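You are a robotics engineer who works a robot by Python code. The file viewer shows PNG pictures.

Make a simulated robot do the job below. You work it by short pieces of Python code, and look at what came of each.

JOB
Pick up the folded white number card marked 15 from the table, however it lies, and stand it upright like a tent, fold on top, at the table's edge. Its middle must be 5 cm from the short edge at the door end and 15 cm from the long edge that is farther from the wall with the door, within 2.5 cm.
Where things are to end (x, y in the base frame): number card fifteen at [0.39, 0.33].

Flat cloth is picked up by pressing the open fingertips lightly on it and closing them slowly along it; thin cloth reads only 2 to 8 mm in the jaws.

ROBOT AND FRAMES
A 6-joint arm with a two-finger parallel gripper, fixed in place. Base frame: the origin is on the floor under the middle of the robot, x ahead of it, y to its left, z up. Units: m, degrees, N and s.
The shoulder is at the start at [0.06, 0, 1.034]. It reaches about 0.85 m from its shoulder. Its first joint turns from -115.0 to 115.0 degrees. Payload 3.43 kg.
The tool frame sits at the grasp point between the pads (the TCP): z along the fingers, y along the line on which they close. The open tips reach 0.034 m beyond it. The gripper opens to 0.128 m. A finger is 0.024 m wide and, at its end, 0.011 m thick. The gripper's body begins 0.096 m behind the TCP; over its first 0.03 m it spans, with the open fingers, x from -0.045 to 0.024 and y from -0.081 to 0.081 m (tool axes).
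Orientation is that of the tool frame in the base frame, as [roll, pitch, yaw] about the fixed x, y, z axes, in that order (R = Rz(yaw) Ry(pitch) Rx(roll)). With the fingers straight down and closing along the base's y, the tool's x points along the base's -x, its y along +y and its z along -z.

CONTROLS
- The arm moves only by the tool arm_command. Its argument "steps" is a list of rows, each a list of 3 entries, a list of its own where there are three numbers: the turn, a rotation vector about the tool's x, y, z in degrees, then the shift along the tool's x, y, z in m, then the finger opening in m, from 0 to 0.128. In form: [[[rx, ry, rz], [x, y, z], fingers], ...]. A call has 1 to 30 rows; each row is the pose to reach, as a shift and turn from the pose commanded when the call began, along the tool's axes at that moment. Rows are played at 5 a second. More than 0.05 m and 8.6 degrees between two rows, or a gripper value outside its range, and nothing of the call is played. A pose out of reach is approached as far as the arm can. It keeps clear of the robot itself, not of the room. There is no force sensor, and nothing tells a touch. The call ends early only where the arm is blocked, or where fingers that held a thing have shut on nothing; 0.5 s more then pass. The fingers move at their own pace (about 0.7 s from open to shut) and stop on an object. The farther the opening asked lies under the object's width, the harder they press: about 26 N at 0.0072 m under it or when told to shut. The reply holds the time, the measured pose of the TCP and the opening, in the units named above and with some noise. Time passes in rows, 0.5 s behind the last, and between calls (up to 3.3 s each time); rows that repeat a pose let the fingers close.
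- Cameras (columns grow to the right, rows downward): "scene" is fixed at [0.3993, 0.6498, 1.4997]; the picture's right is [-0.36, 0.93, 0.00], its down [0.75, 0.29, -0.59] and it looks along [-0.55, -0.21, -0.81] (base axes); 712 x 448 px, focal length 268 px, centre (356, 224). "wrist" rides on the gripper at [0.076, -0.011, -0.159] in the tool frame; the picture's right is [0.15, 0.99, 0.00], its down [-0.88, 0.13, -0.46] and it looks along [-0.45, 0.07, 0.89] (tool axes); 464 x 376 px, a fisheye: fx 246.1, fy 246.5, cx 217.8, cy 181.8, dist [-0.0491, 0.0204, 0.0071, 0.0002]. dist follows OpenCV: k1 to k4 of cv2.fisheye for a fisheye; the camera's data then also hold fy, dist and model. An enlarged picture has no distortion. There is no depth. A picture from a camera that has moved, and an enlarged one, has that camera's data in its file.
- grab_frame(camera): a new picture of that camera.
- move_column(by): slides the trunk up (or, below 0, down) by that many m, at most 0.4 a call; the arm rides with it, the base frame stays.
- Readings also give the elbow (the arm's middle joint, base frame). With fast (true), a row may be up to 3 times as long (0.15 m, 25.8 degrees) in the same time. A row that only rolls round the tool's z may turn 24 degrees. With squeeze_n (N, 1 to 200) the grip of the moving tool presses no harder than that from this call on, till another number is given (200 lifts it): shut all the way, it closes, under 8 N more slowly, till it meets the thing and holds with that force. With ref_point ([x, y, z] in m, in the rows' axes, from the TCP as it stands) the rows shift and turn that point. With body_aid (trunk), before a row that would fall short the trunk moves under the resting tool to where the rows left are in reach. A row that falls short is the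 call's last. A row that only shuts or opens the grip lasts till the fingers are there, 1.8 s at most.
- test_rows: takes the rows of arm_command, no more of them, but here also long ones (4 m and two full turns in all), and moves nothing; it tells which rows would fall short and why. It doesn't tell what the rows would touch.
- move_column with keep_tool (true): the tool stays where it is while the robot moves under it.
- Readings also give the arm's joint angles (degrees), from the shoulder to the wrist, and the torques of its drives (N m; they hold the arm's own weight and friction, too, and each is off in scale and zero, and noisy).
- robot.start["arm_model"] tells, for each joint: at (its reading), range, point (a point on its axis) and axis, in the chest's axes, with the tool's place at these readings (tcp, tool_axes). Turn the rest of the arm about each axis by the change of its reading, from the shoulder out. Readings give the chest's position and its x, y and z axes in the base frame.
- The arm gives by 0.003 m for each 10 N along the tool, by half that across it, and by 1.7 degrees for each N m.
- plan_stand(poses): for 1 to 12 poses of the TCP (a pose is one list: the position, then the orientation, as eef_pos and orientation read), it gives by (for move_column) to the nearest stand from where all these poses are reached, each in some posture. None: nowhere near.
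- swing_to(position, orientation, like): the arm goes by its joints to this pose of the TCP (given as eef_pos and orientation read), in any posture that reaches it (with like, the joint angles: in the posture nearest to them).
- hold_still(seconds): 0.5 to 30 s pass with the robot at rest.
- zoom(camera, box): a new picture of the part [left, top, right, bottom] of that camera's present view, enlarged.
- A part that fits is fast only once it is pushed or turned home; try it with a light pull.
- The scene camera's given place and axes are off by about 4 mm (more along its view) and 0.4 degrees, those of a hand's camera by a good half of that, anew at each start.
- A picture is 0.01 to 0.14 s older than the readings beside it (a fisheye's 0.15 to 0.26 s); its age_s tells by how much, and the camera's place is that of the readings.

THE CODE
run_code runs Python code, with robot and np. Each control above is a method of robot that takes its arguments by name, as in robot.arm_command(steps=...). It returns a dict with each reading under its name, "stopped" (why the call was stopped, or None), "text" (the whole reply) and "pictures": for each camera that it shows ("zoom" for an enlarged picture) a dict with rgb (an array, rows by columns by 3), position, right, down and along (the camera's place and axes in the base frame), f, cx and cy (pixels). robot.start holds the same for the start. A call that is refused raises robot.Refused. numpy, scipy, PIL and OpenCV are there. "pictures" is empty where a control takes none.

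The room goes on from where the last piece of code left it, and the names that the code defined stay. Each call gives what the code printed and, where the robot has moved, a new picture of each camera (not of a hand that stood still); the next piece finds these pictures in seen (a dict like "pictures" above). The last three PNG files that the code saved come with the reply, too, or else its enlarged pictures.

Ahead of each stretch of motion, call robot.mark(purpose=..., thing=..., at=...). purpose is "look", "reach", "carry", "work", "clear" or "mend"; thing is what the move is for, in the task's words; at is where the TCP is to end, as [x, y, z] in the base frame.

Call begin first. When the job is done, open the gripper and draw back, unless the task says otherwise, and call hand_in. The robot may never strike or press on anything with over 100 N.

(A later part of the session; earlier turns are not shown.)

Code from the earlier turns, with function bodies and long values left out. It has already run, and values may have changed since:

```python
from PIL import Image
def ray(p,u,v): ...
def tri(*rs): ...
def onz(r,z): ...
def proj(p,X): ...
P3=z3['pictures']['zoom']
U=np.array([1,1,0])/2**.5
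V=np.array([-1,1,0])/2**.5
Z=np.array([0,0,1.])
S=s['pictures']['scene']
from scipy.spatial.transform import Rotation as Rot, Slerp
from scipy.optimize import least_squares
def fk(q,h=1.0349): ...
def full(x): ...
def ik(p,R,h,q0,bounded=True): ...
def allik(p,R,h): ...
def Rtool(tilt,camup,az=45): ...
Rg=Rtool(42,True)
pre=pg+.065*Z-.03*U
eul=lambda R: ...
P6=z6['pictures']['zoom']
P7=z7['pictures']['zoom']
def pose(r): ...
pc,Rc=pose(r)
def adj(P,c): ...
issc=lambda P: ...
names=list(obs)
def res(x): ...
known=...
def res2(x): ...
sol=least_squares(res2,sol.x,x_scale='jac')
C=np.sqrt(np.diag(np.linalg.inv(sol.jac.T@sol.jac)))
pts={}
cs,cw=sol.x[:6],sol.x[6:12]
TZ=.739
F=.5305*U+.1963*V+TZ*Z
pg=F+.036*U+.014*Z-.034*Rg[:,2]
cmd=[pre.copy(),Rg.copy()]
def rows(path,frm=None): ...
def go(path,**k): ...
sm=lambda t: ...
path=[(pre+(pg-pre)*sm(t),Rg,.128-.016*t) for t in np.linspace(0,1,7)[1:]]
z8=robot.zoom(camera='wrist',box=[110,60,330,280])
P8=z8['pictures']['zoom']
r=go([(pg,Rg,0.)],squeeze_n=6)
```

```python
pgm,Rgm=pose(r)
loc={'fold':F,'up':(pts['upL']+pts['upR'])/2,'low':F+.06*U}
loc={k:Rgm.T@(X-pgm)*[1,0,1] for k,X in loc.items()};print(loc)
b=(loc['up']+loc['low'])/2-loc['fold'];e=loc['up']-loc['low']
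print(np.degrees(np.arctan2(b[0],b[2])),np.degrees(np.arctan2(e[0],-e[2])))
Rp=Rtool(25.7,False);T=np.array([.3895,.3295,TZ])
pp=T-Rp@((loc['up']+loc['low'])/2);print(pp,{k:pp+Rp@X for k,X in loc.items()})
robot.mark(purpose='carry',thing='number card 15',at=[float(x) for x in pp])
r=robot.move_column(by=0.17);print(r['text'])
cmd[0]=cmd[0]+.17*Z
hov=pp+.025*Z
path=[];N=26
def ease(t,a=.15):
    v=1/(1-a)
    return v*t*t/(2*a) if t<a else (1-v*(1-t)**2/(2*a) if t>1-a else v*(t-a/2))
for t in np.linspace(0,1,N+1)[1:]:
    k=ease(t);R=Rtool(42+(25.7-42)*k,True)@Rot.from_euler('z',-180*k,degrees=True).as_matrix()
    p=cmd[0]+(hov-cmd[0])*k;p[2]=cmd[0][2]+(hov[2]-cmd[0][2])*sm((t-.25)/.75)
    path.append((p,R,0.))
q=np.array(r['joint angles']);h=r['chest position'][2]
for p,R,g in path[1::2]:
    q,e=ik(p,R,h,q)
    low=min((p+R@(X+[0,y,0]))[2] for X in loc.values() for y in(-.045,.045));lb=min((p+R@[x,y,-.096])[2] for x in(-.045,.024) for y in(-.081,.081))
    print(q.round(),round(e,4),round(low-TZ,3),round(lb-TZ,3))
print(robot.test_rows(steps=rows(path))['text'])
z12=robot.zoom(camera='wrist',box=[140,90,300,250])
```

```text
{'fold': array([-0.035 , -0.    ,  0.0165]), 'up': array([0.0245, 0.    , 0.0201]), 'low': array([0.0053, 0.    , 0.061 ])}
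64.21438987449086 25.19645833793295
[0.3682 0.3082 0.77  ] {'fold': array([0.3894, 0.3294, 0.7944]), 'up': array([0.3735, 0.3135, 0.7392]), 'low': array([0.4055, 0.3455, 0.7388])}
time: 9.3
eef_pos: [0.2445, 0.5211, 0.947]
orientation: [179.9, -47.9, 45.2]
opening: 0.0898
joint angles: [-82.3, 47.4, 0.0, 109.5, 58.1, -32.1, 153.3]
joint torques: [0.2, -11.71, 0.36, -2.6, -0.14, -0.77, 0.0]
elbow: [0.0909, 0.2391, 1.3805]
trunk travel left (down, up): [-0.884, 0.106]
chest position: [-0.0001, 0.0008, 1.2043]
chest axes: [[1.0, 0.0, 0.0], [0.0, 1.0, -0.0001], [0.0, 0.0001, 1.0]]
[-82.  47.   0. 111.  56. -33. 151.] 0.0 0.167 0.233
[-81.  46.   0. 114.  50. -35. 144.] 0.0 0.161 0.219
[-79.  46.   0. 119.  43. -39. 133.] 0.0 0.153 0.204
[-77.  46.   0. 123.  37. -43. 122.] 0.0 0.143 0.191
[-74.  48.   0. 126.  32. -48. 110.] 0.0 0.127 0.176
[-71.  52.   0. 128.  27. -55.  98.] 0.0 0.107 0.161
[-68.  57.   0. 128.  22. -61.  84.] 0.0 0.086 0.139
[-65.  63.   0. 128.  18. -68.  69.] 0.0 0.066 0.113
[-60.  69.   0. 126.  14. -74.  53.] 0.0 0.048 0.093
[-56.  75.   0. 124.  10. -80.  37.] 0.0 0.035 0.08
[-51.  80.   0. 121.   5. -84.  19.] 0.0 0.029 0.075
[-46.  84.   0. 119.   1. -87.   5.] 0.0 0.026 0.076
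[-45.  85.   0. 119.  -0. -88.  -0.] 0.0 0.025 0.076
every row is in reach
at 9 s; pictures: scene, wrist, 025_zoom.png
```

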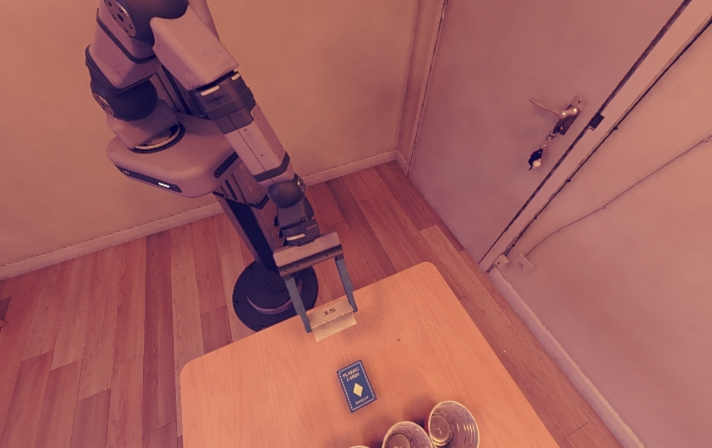

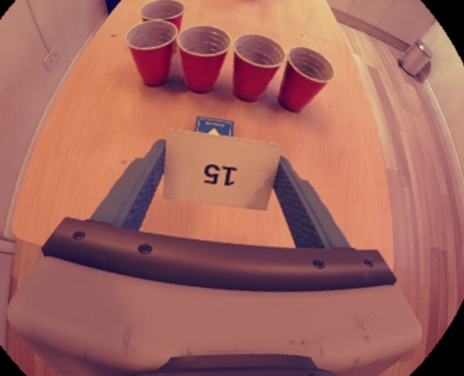

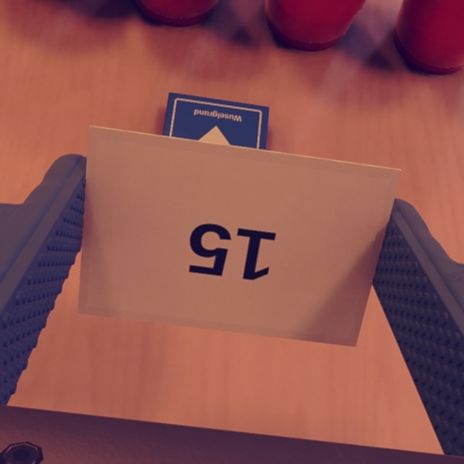

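```python
robot.mark(purpose='carry',thing='number card 15',at=[float(x) for x in pp])
r=go(path)
z13=robot.zoom(camera='wrist',box=[140,90,300,250]);P13=z13['pictures']['zoom']
u,v=proj(S,T+.04*Z);z14=robot.zoom(camera='scene',box=[int(u-45),int(v-40),int(u+45),int(v+40)]);P14=z14['pictures']['zoom']
from PIL import ImageDraw
def over(P,c,Xs,fn):
    im=Image.fromarray(P['rgb']).resize((P['rgb'].shape[1]*2,P['rgb'].shape[0]*2),Image.LANCZOS);d=ImageDraw.Draw(im)
    for X in Xs:
        a,b=np.array(proj(adj(P,c),X))*2;d.ellipse([a-3,b-3,a+3,b+3],outline=(0,255,0))
    im.save(fn)
pc,Rc=pose(r);Xs=[pc+Rc@(X+[0,y,0]) for X in loc.values() for y in(-.045,.045)];print(np.array(Xs))
over(P13,cw,Xs,'c0.png');over(P14,cs,Xs,'c1.png')
```

```text
None time: 15.0
eef_pos: [0.3682, 0.3087, 0.7961]
orientation: [-179.7, 64.4, -134.9]
opening: 0.0898
joint angles: [-45.4, 84.9, 0.0, 118.7, 0.7, -88.0, 0.1]
joint torques: [0.21, -9.95, 0.29, 0.82, 0.1, -1.08, 0.06]
elbow: [0.2703, 0.2144, 1.1944]
joints allow a turn about the tool's z of: [170.0, -170.0]
trunk travel left (down, up): [-0.884, 0.106]
chest position: [-0.0001, 0.0007, 1.2043]
chest axes: [[1.0, 0.0, 0.0], [0.0, 1.0, 0.0], [0.0, 0.0, 1.0]]
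[[0.4211 0.298  0.8206]
 [0.3577 0.3618 0.8204]
 [0.4053 0.2821 0.7654]
 [0.3419 0.3459 0.7652]
 [0.4374 0.3139 0.7651]
 [0.3739 0.3777 0.7649]]
at 15 s; pictures: scene, wrist, c0.png, c1.png
```

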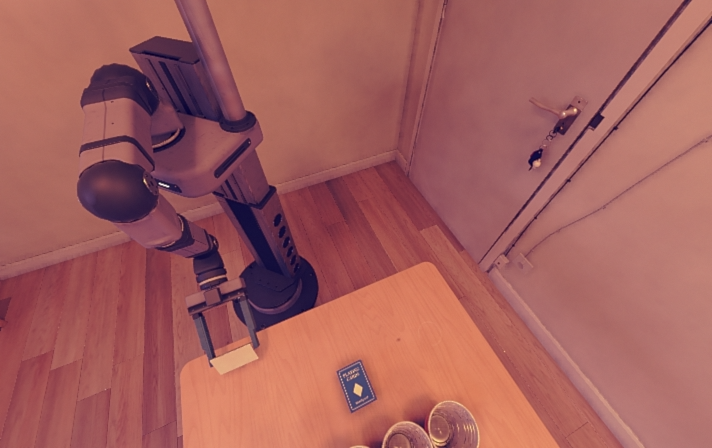

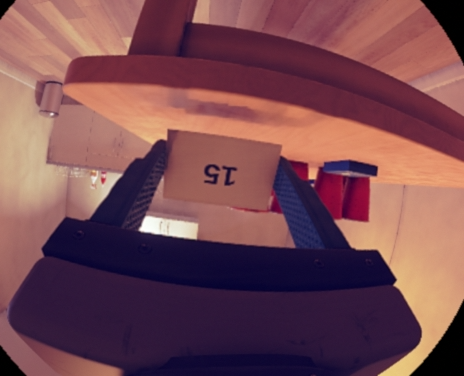

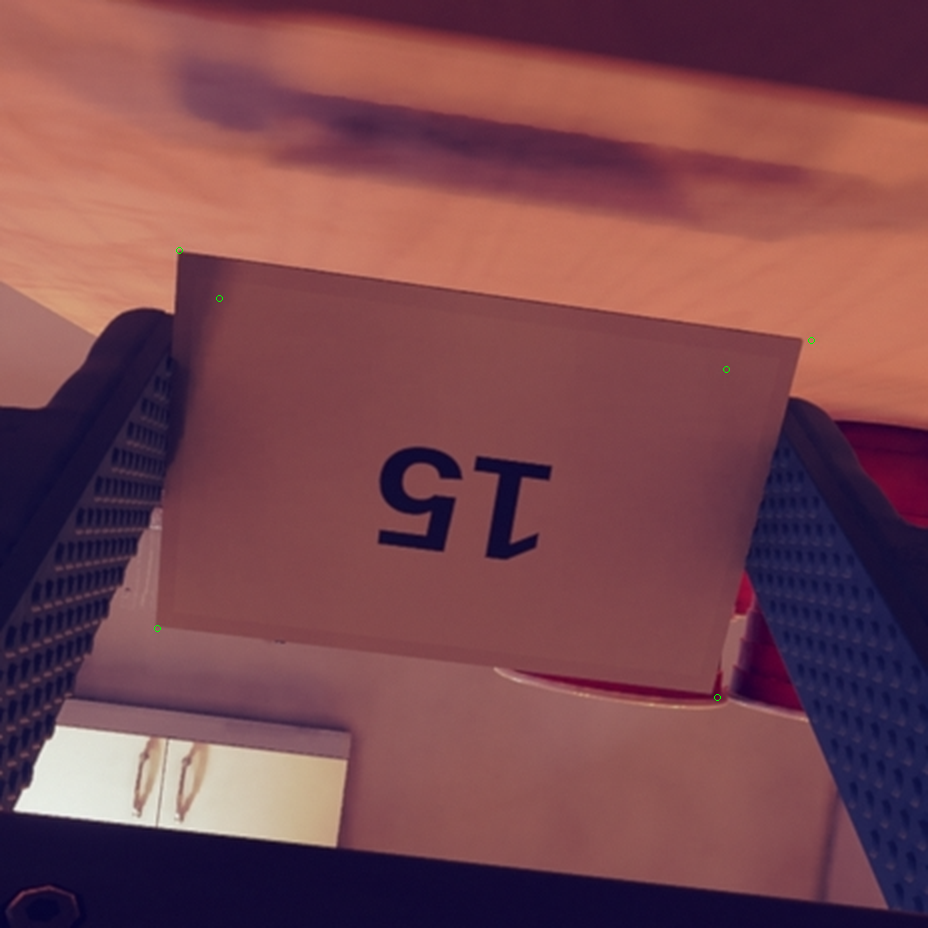

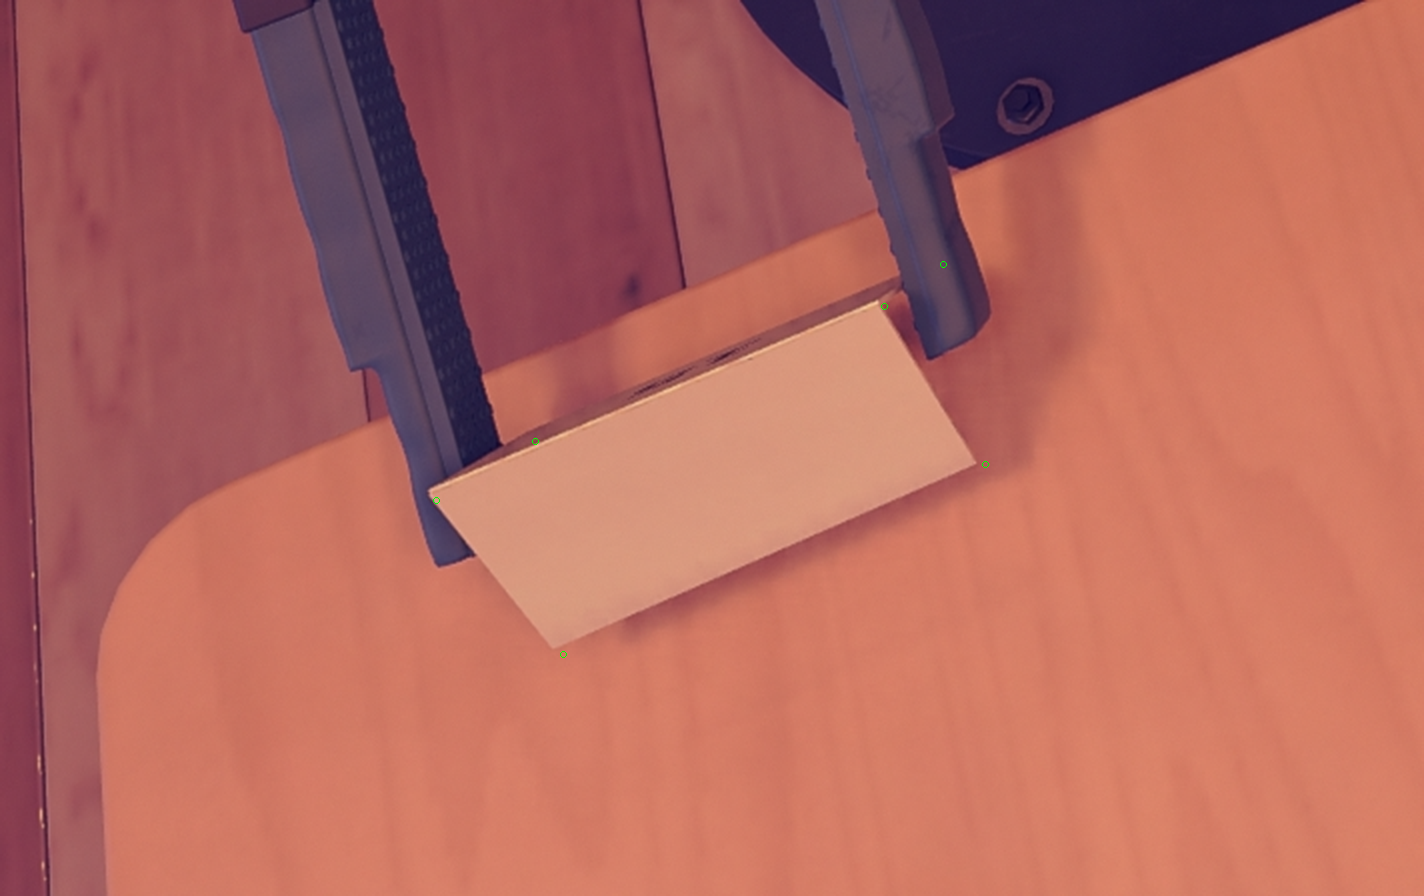

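```python
zs=[]
for px in [(300,18),(600,62),(900,105)]:
    o,d=ray(adj(P13,cw),px[0]/2,px[1]/2);X=o+d*(.4575-o@U)/(d@U);zs.append(X[2]);print(X)
tz=float(np.mean(zs));gap=min(X[2] for X in Xs)-tz;print(tz,gap)
assert abs(tz-TZ)<.003
robot.mark(purpose='carry',thing='number card 15',at=[float(x) for x in cmd[0]-gap*Z])
r=go([(cmd[0]-gap*k*Z,cmd[1],0.) for k in (.2,.55,.82,.95,1.)])
z15=robot.zoom(camera='wrist',box=[140,90,300,250]);z16=robot.zoom(camera='scene',box=[int(u-45),int(v-40),int(u+45),int(v+40)])
```

```text
[0.3743 0.2727 0.7414]
[0.3491 0.2979 0.7411]
[0.3232 0.3238 0.7407]
0.7410692873394761 0.02383305669463498
None time: 16.3
eef_pos: [0.3682, 0.3076, 0.7719]
orientation: [-179.8, 64.6, -135.1]
opening: 0.0898
joint angles: [-45.4, 89.4, 0.0, 113.9, 0.6, -87.8, 0.2]
joint torques: [0.6, -9.25, 0.37, 1.27, -0.04, -0.77, -0.04]
elbow: [0.2671, 0.2132, 1.1711]
joints allow a turn about the tool's z of: [170.0, -170.0]
trunk travel left (down, up): [-0.884, 0.106]
chest position: [-0.0002, 0.0006, 1.2044]
chest axes: [[1.0, 0.0, 0.0001], [0.0, 1.0, 0.0001], [-0.0001, -0.0001, 1.0]]
at 16 s; pictures: scene, wrist, 032_zoom.png, 033_zoom.png
```

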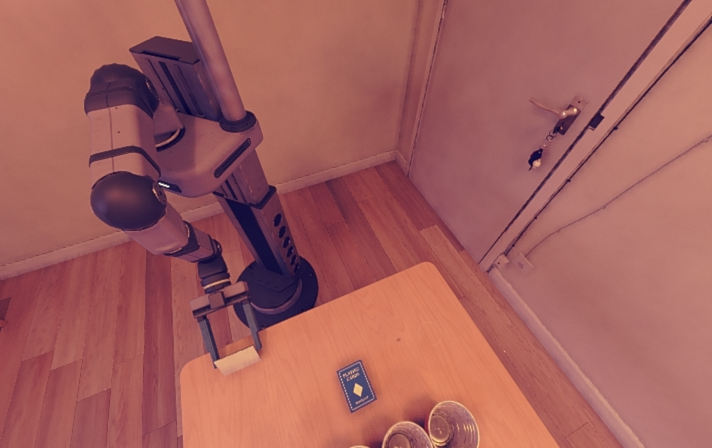

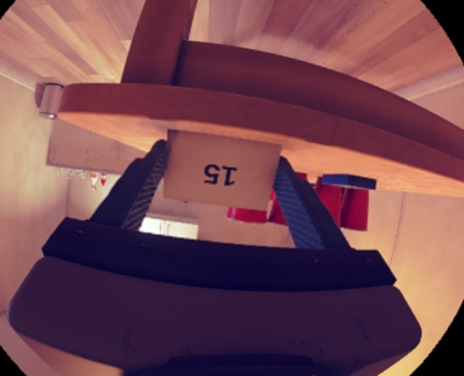

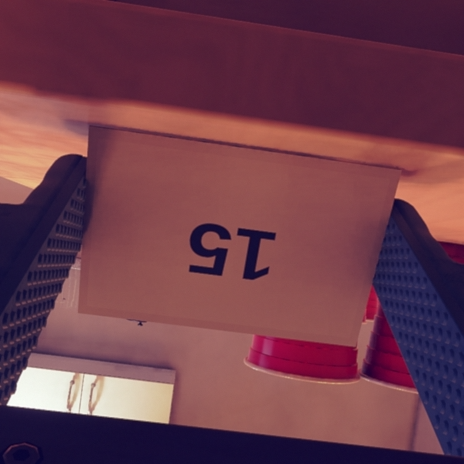

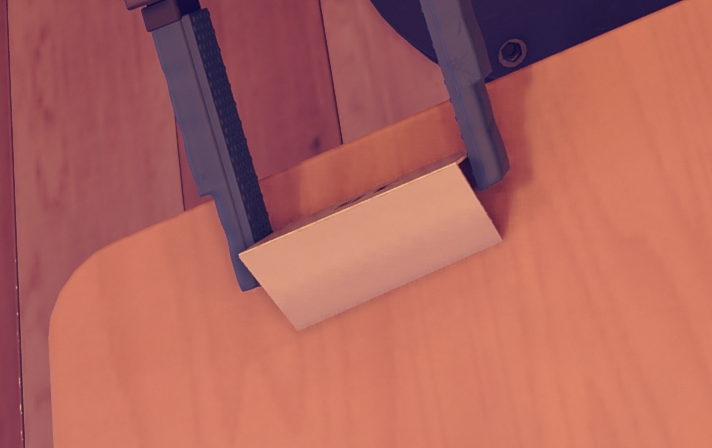

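```python
p0,R0=cmd;end=p0-.055*U+.09*Z
path=[(p0,R0,.12)]+[(p0+(end-p0)*sm(t),R0,.128) for t in np.linspace(0,1,7)[1:]]
t=robot.test_rows(steps=rows(path))['text'];print(t);assert 'every row' in t
robot.mark(purpose='clear',thing='number card 15',at=[float(x) for x in end])
r=go(path)
z17=robot.zoom(camera='wrist',box=[140,0,320,160]);P17=z17['pictures']['zoom']
z18=robot.zoom(camera='scene',box=[int(u-45),int(v-40),int(u+45),int(v+40)]);P18=z18['pictures']['zoom']
T0=np.array([.39,.33,.74]);Xs=[T0+a*U+b*Z+y*V for a,b in((0,.0556),(.0225,0),(-.0225,0)) for y in(-.045,.045)]
over(P17,cw,Xs,'d0.png');over(P18,cs,Xs,'d1.png')
```

```text
would fall short: row 7 (row 7: the arm would meet the robot's body; short by 0.01 m and 0.0 degrees; the last pose is in reach with the trunk moved by 0.05 m; with body_aid the robot looks for a place from which the rows are in reach)
Traceback (most recent call last):
  File "code14", line 4, in <module>
    t=robot.test_rows(steps=rows(path))['text'];print(t);assert 'every row' in t
                                                                ^^^^^^^^^^^^^^^^
AssertionError
at 16 s; pictures: scene, wrist
```

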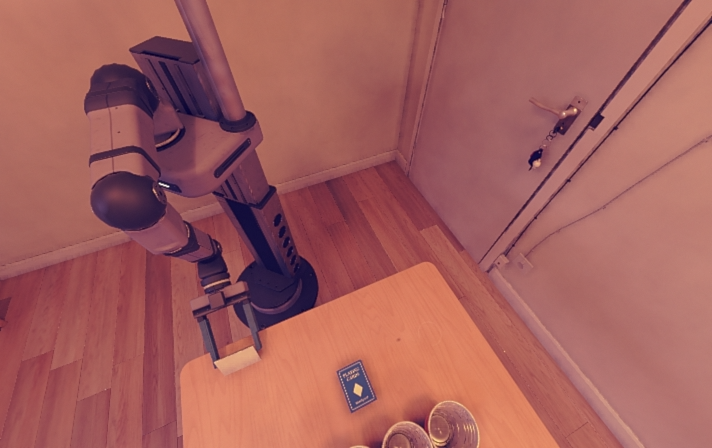

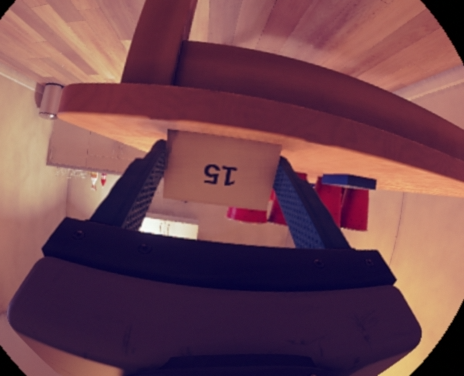

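```python
for du,dz in [(.035,.1),(.025,.11),(.015,.12),(.03,.09)]:
    end=p0-du*U+dz*Z
    path=[(p0,R0,.12)]+[(p0+(end-p0)*sm(t),R0,.128) for t in np.linspace(0,1,7)[1:]]
    print(du,dz,robot.test_rows(steps=rows(path))['text'])
```

```text
0.035 0.1 every row is in reach
0.025 0.11 every row is in reach
0.015 0.12 every row is in reach
0.03 0.09 every row is in reach
at 16 s; pictures: scene, wrist
```

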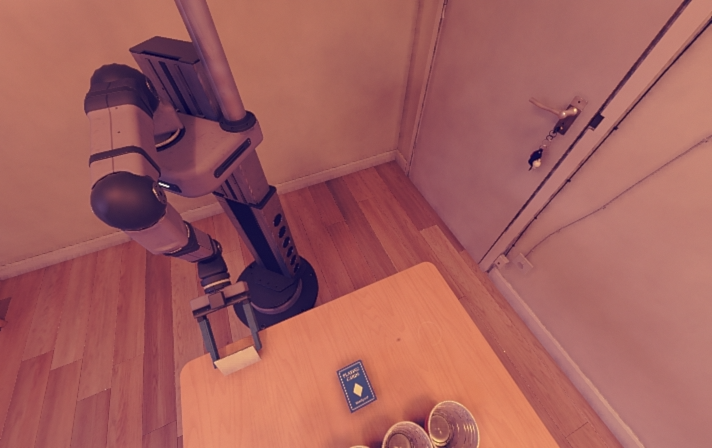

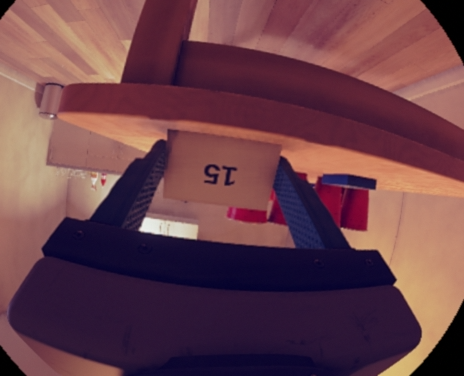

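```python
end=p0-.025*U+.11*Z
path=[(p0,R0,.12)]+[(p0+(end-p0)*sm(t),R0,.128) for t in np.linspace(0,1,7)[1:]]
robot.mark(purpose='clear',thing='number card 15',at=[float(x) for x in end])
r=go(path)
z17=robot.zoom(camera='wrist',box=[150,0,320,150]);P17=z17['pictures']['zoom']
z18=robot.zoom(camera='scene',box=[int(u-45),int(v-40),int(u+45),int(v+40)]);P18=z18['pictures']['zoom']
T0=np.array([.39,.33,.74]);Xs=[T0+a*U+b*Z+y*V for a,b in((0,.0556),(.0225,0),(-.0225,0)) for y in(-.045,.045)]
over(P17,cw,Xs,'d0.png');over(P18,cs,Xs,'d1.png')
```

```text
None time: 18.3
eef_pos: [0.3501, 0.2906, 0.8808]
orientation: [-180.0, 64.4, -134.9]
opening: 0.1275
joint angles: [-44.6, 69.3, 0.0, 137.7, -0.5, -91.3, -0.2]
joint torques: [0.47, -8.84, 0.41, 0.93, -0.05, -1.15, -0.02]
elbow: [0.2702, 0.2069, 1.2758]
joints allow a turn about the tool's z of: [170.0, -170.0]
trunk travel left (down, up): [-0.884, 0.106]
chest position: [-0.0001, 0.0006, 1.2043]
chest axes: [[1.0, 0.0, 0.0], [0.0, 1.0, 0.0001], [0.0, -0.0001, 1.0]]
at 18 s; pictures: scene, wrist, d0.png, d1.png
```

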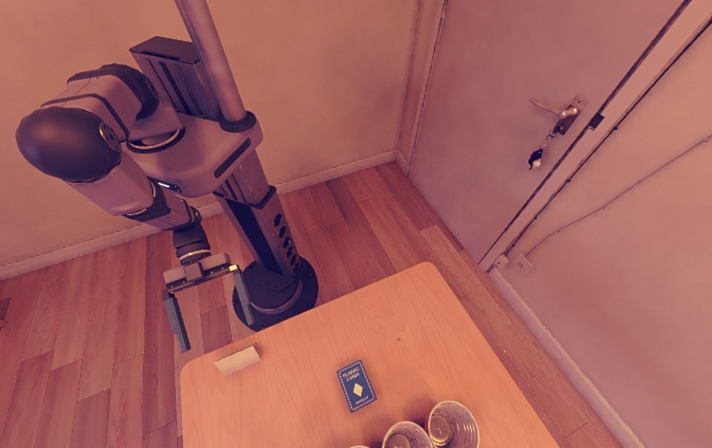

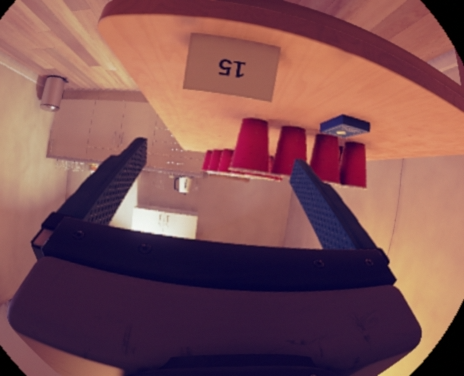

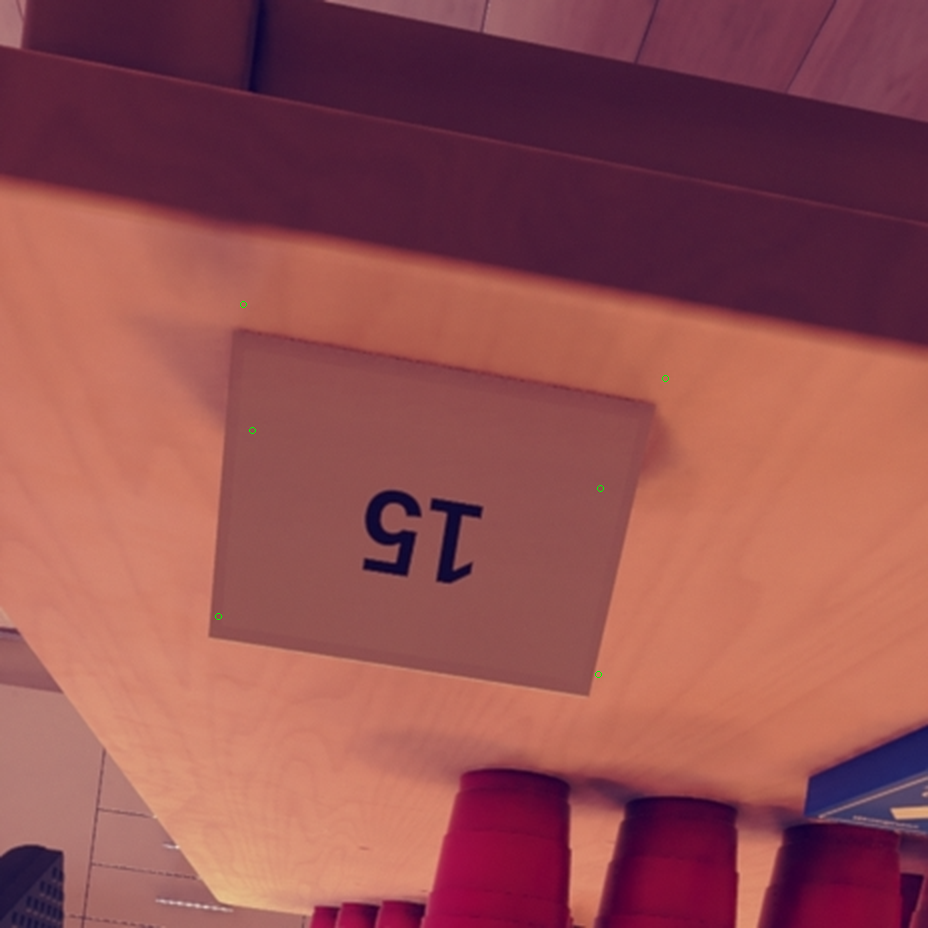

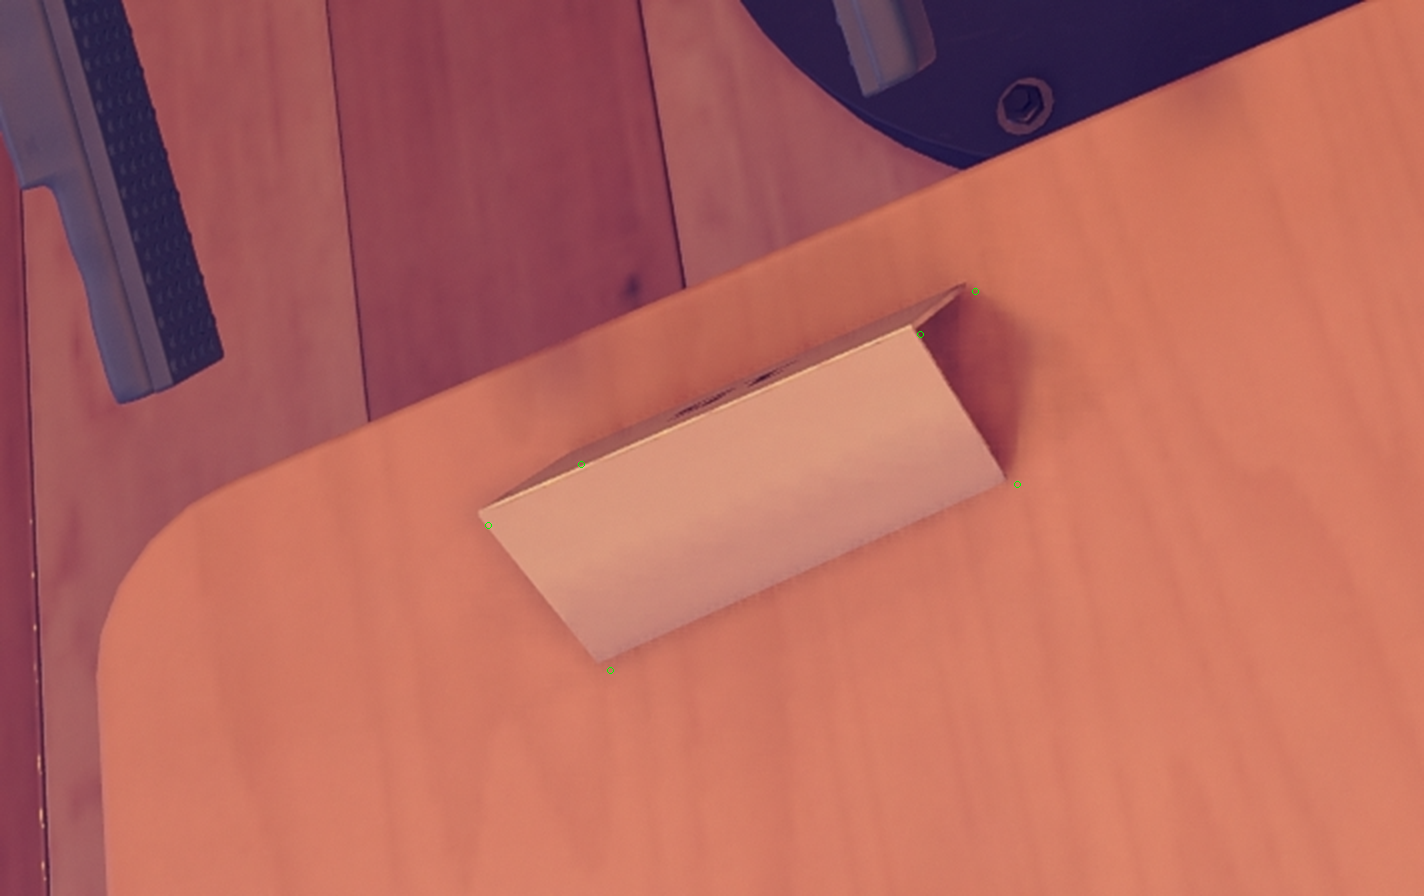

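```python
Q=adj(P18,cs);f=lambda a,b,z=.74:onz(ray(Q,a/2,b/2),z)
mid=(f(599,664)+f(965,283))/2
print(mid,'to short edge',(mid-f(684,288))@U,'to long edge',(mid-f(103,820))@V)
z19=robot.zoom(camera='scene',box=[160,250,500,448])
```

```text
[0.3896 0.3268 0.74  ] to short edge 0.048846390328899994 to long edge 0.14682404524727838
at 18 s; pictures: 046_zoom.png
```

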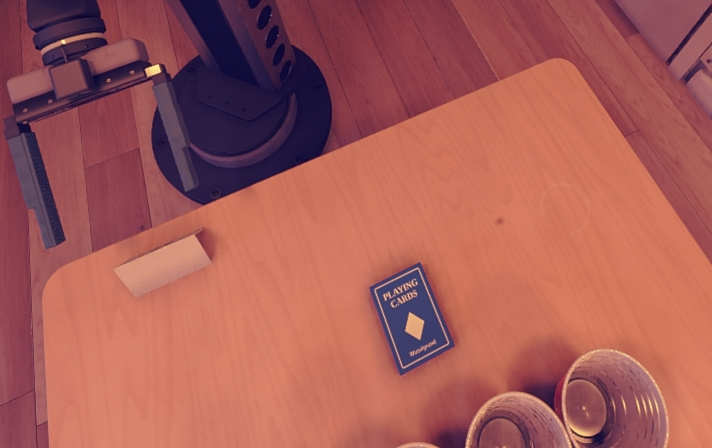

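Request:
hand_in()

```text
Handed in.
```

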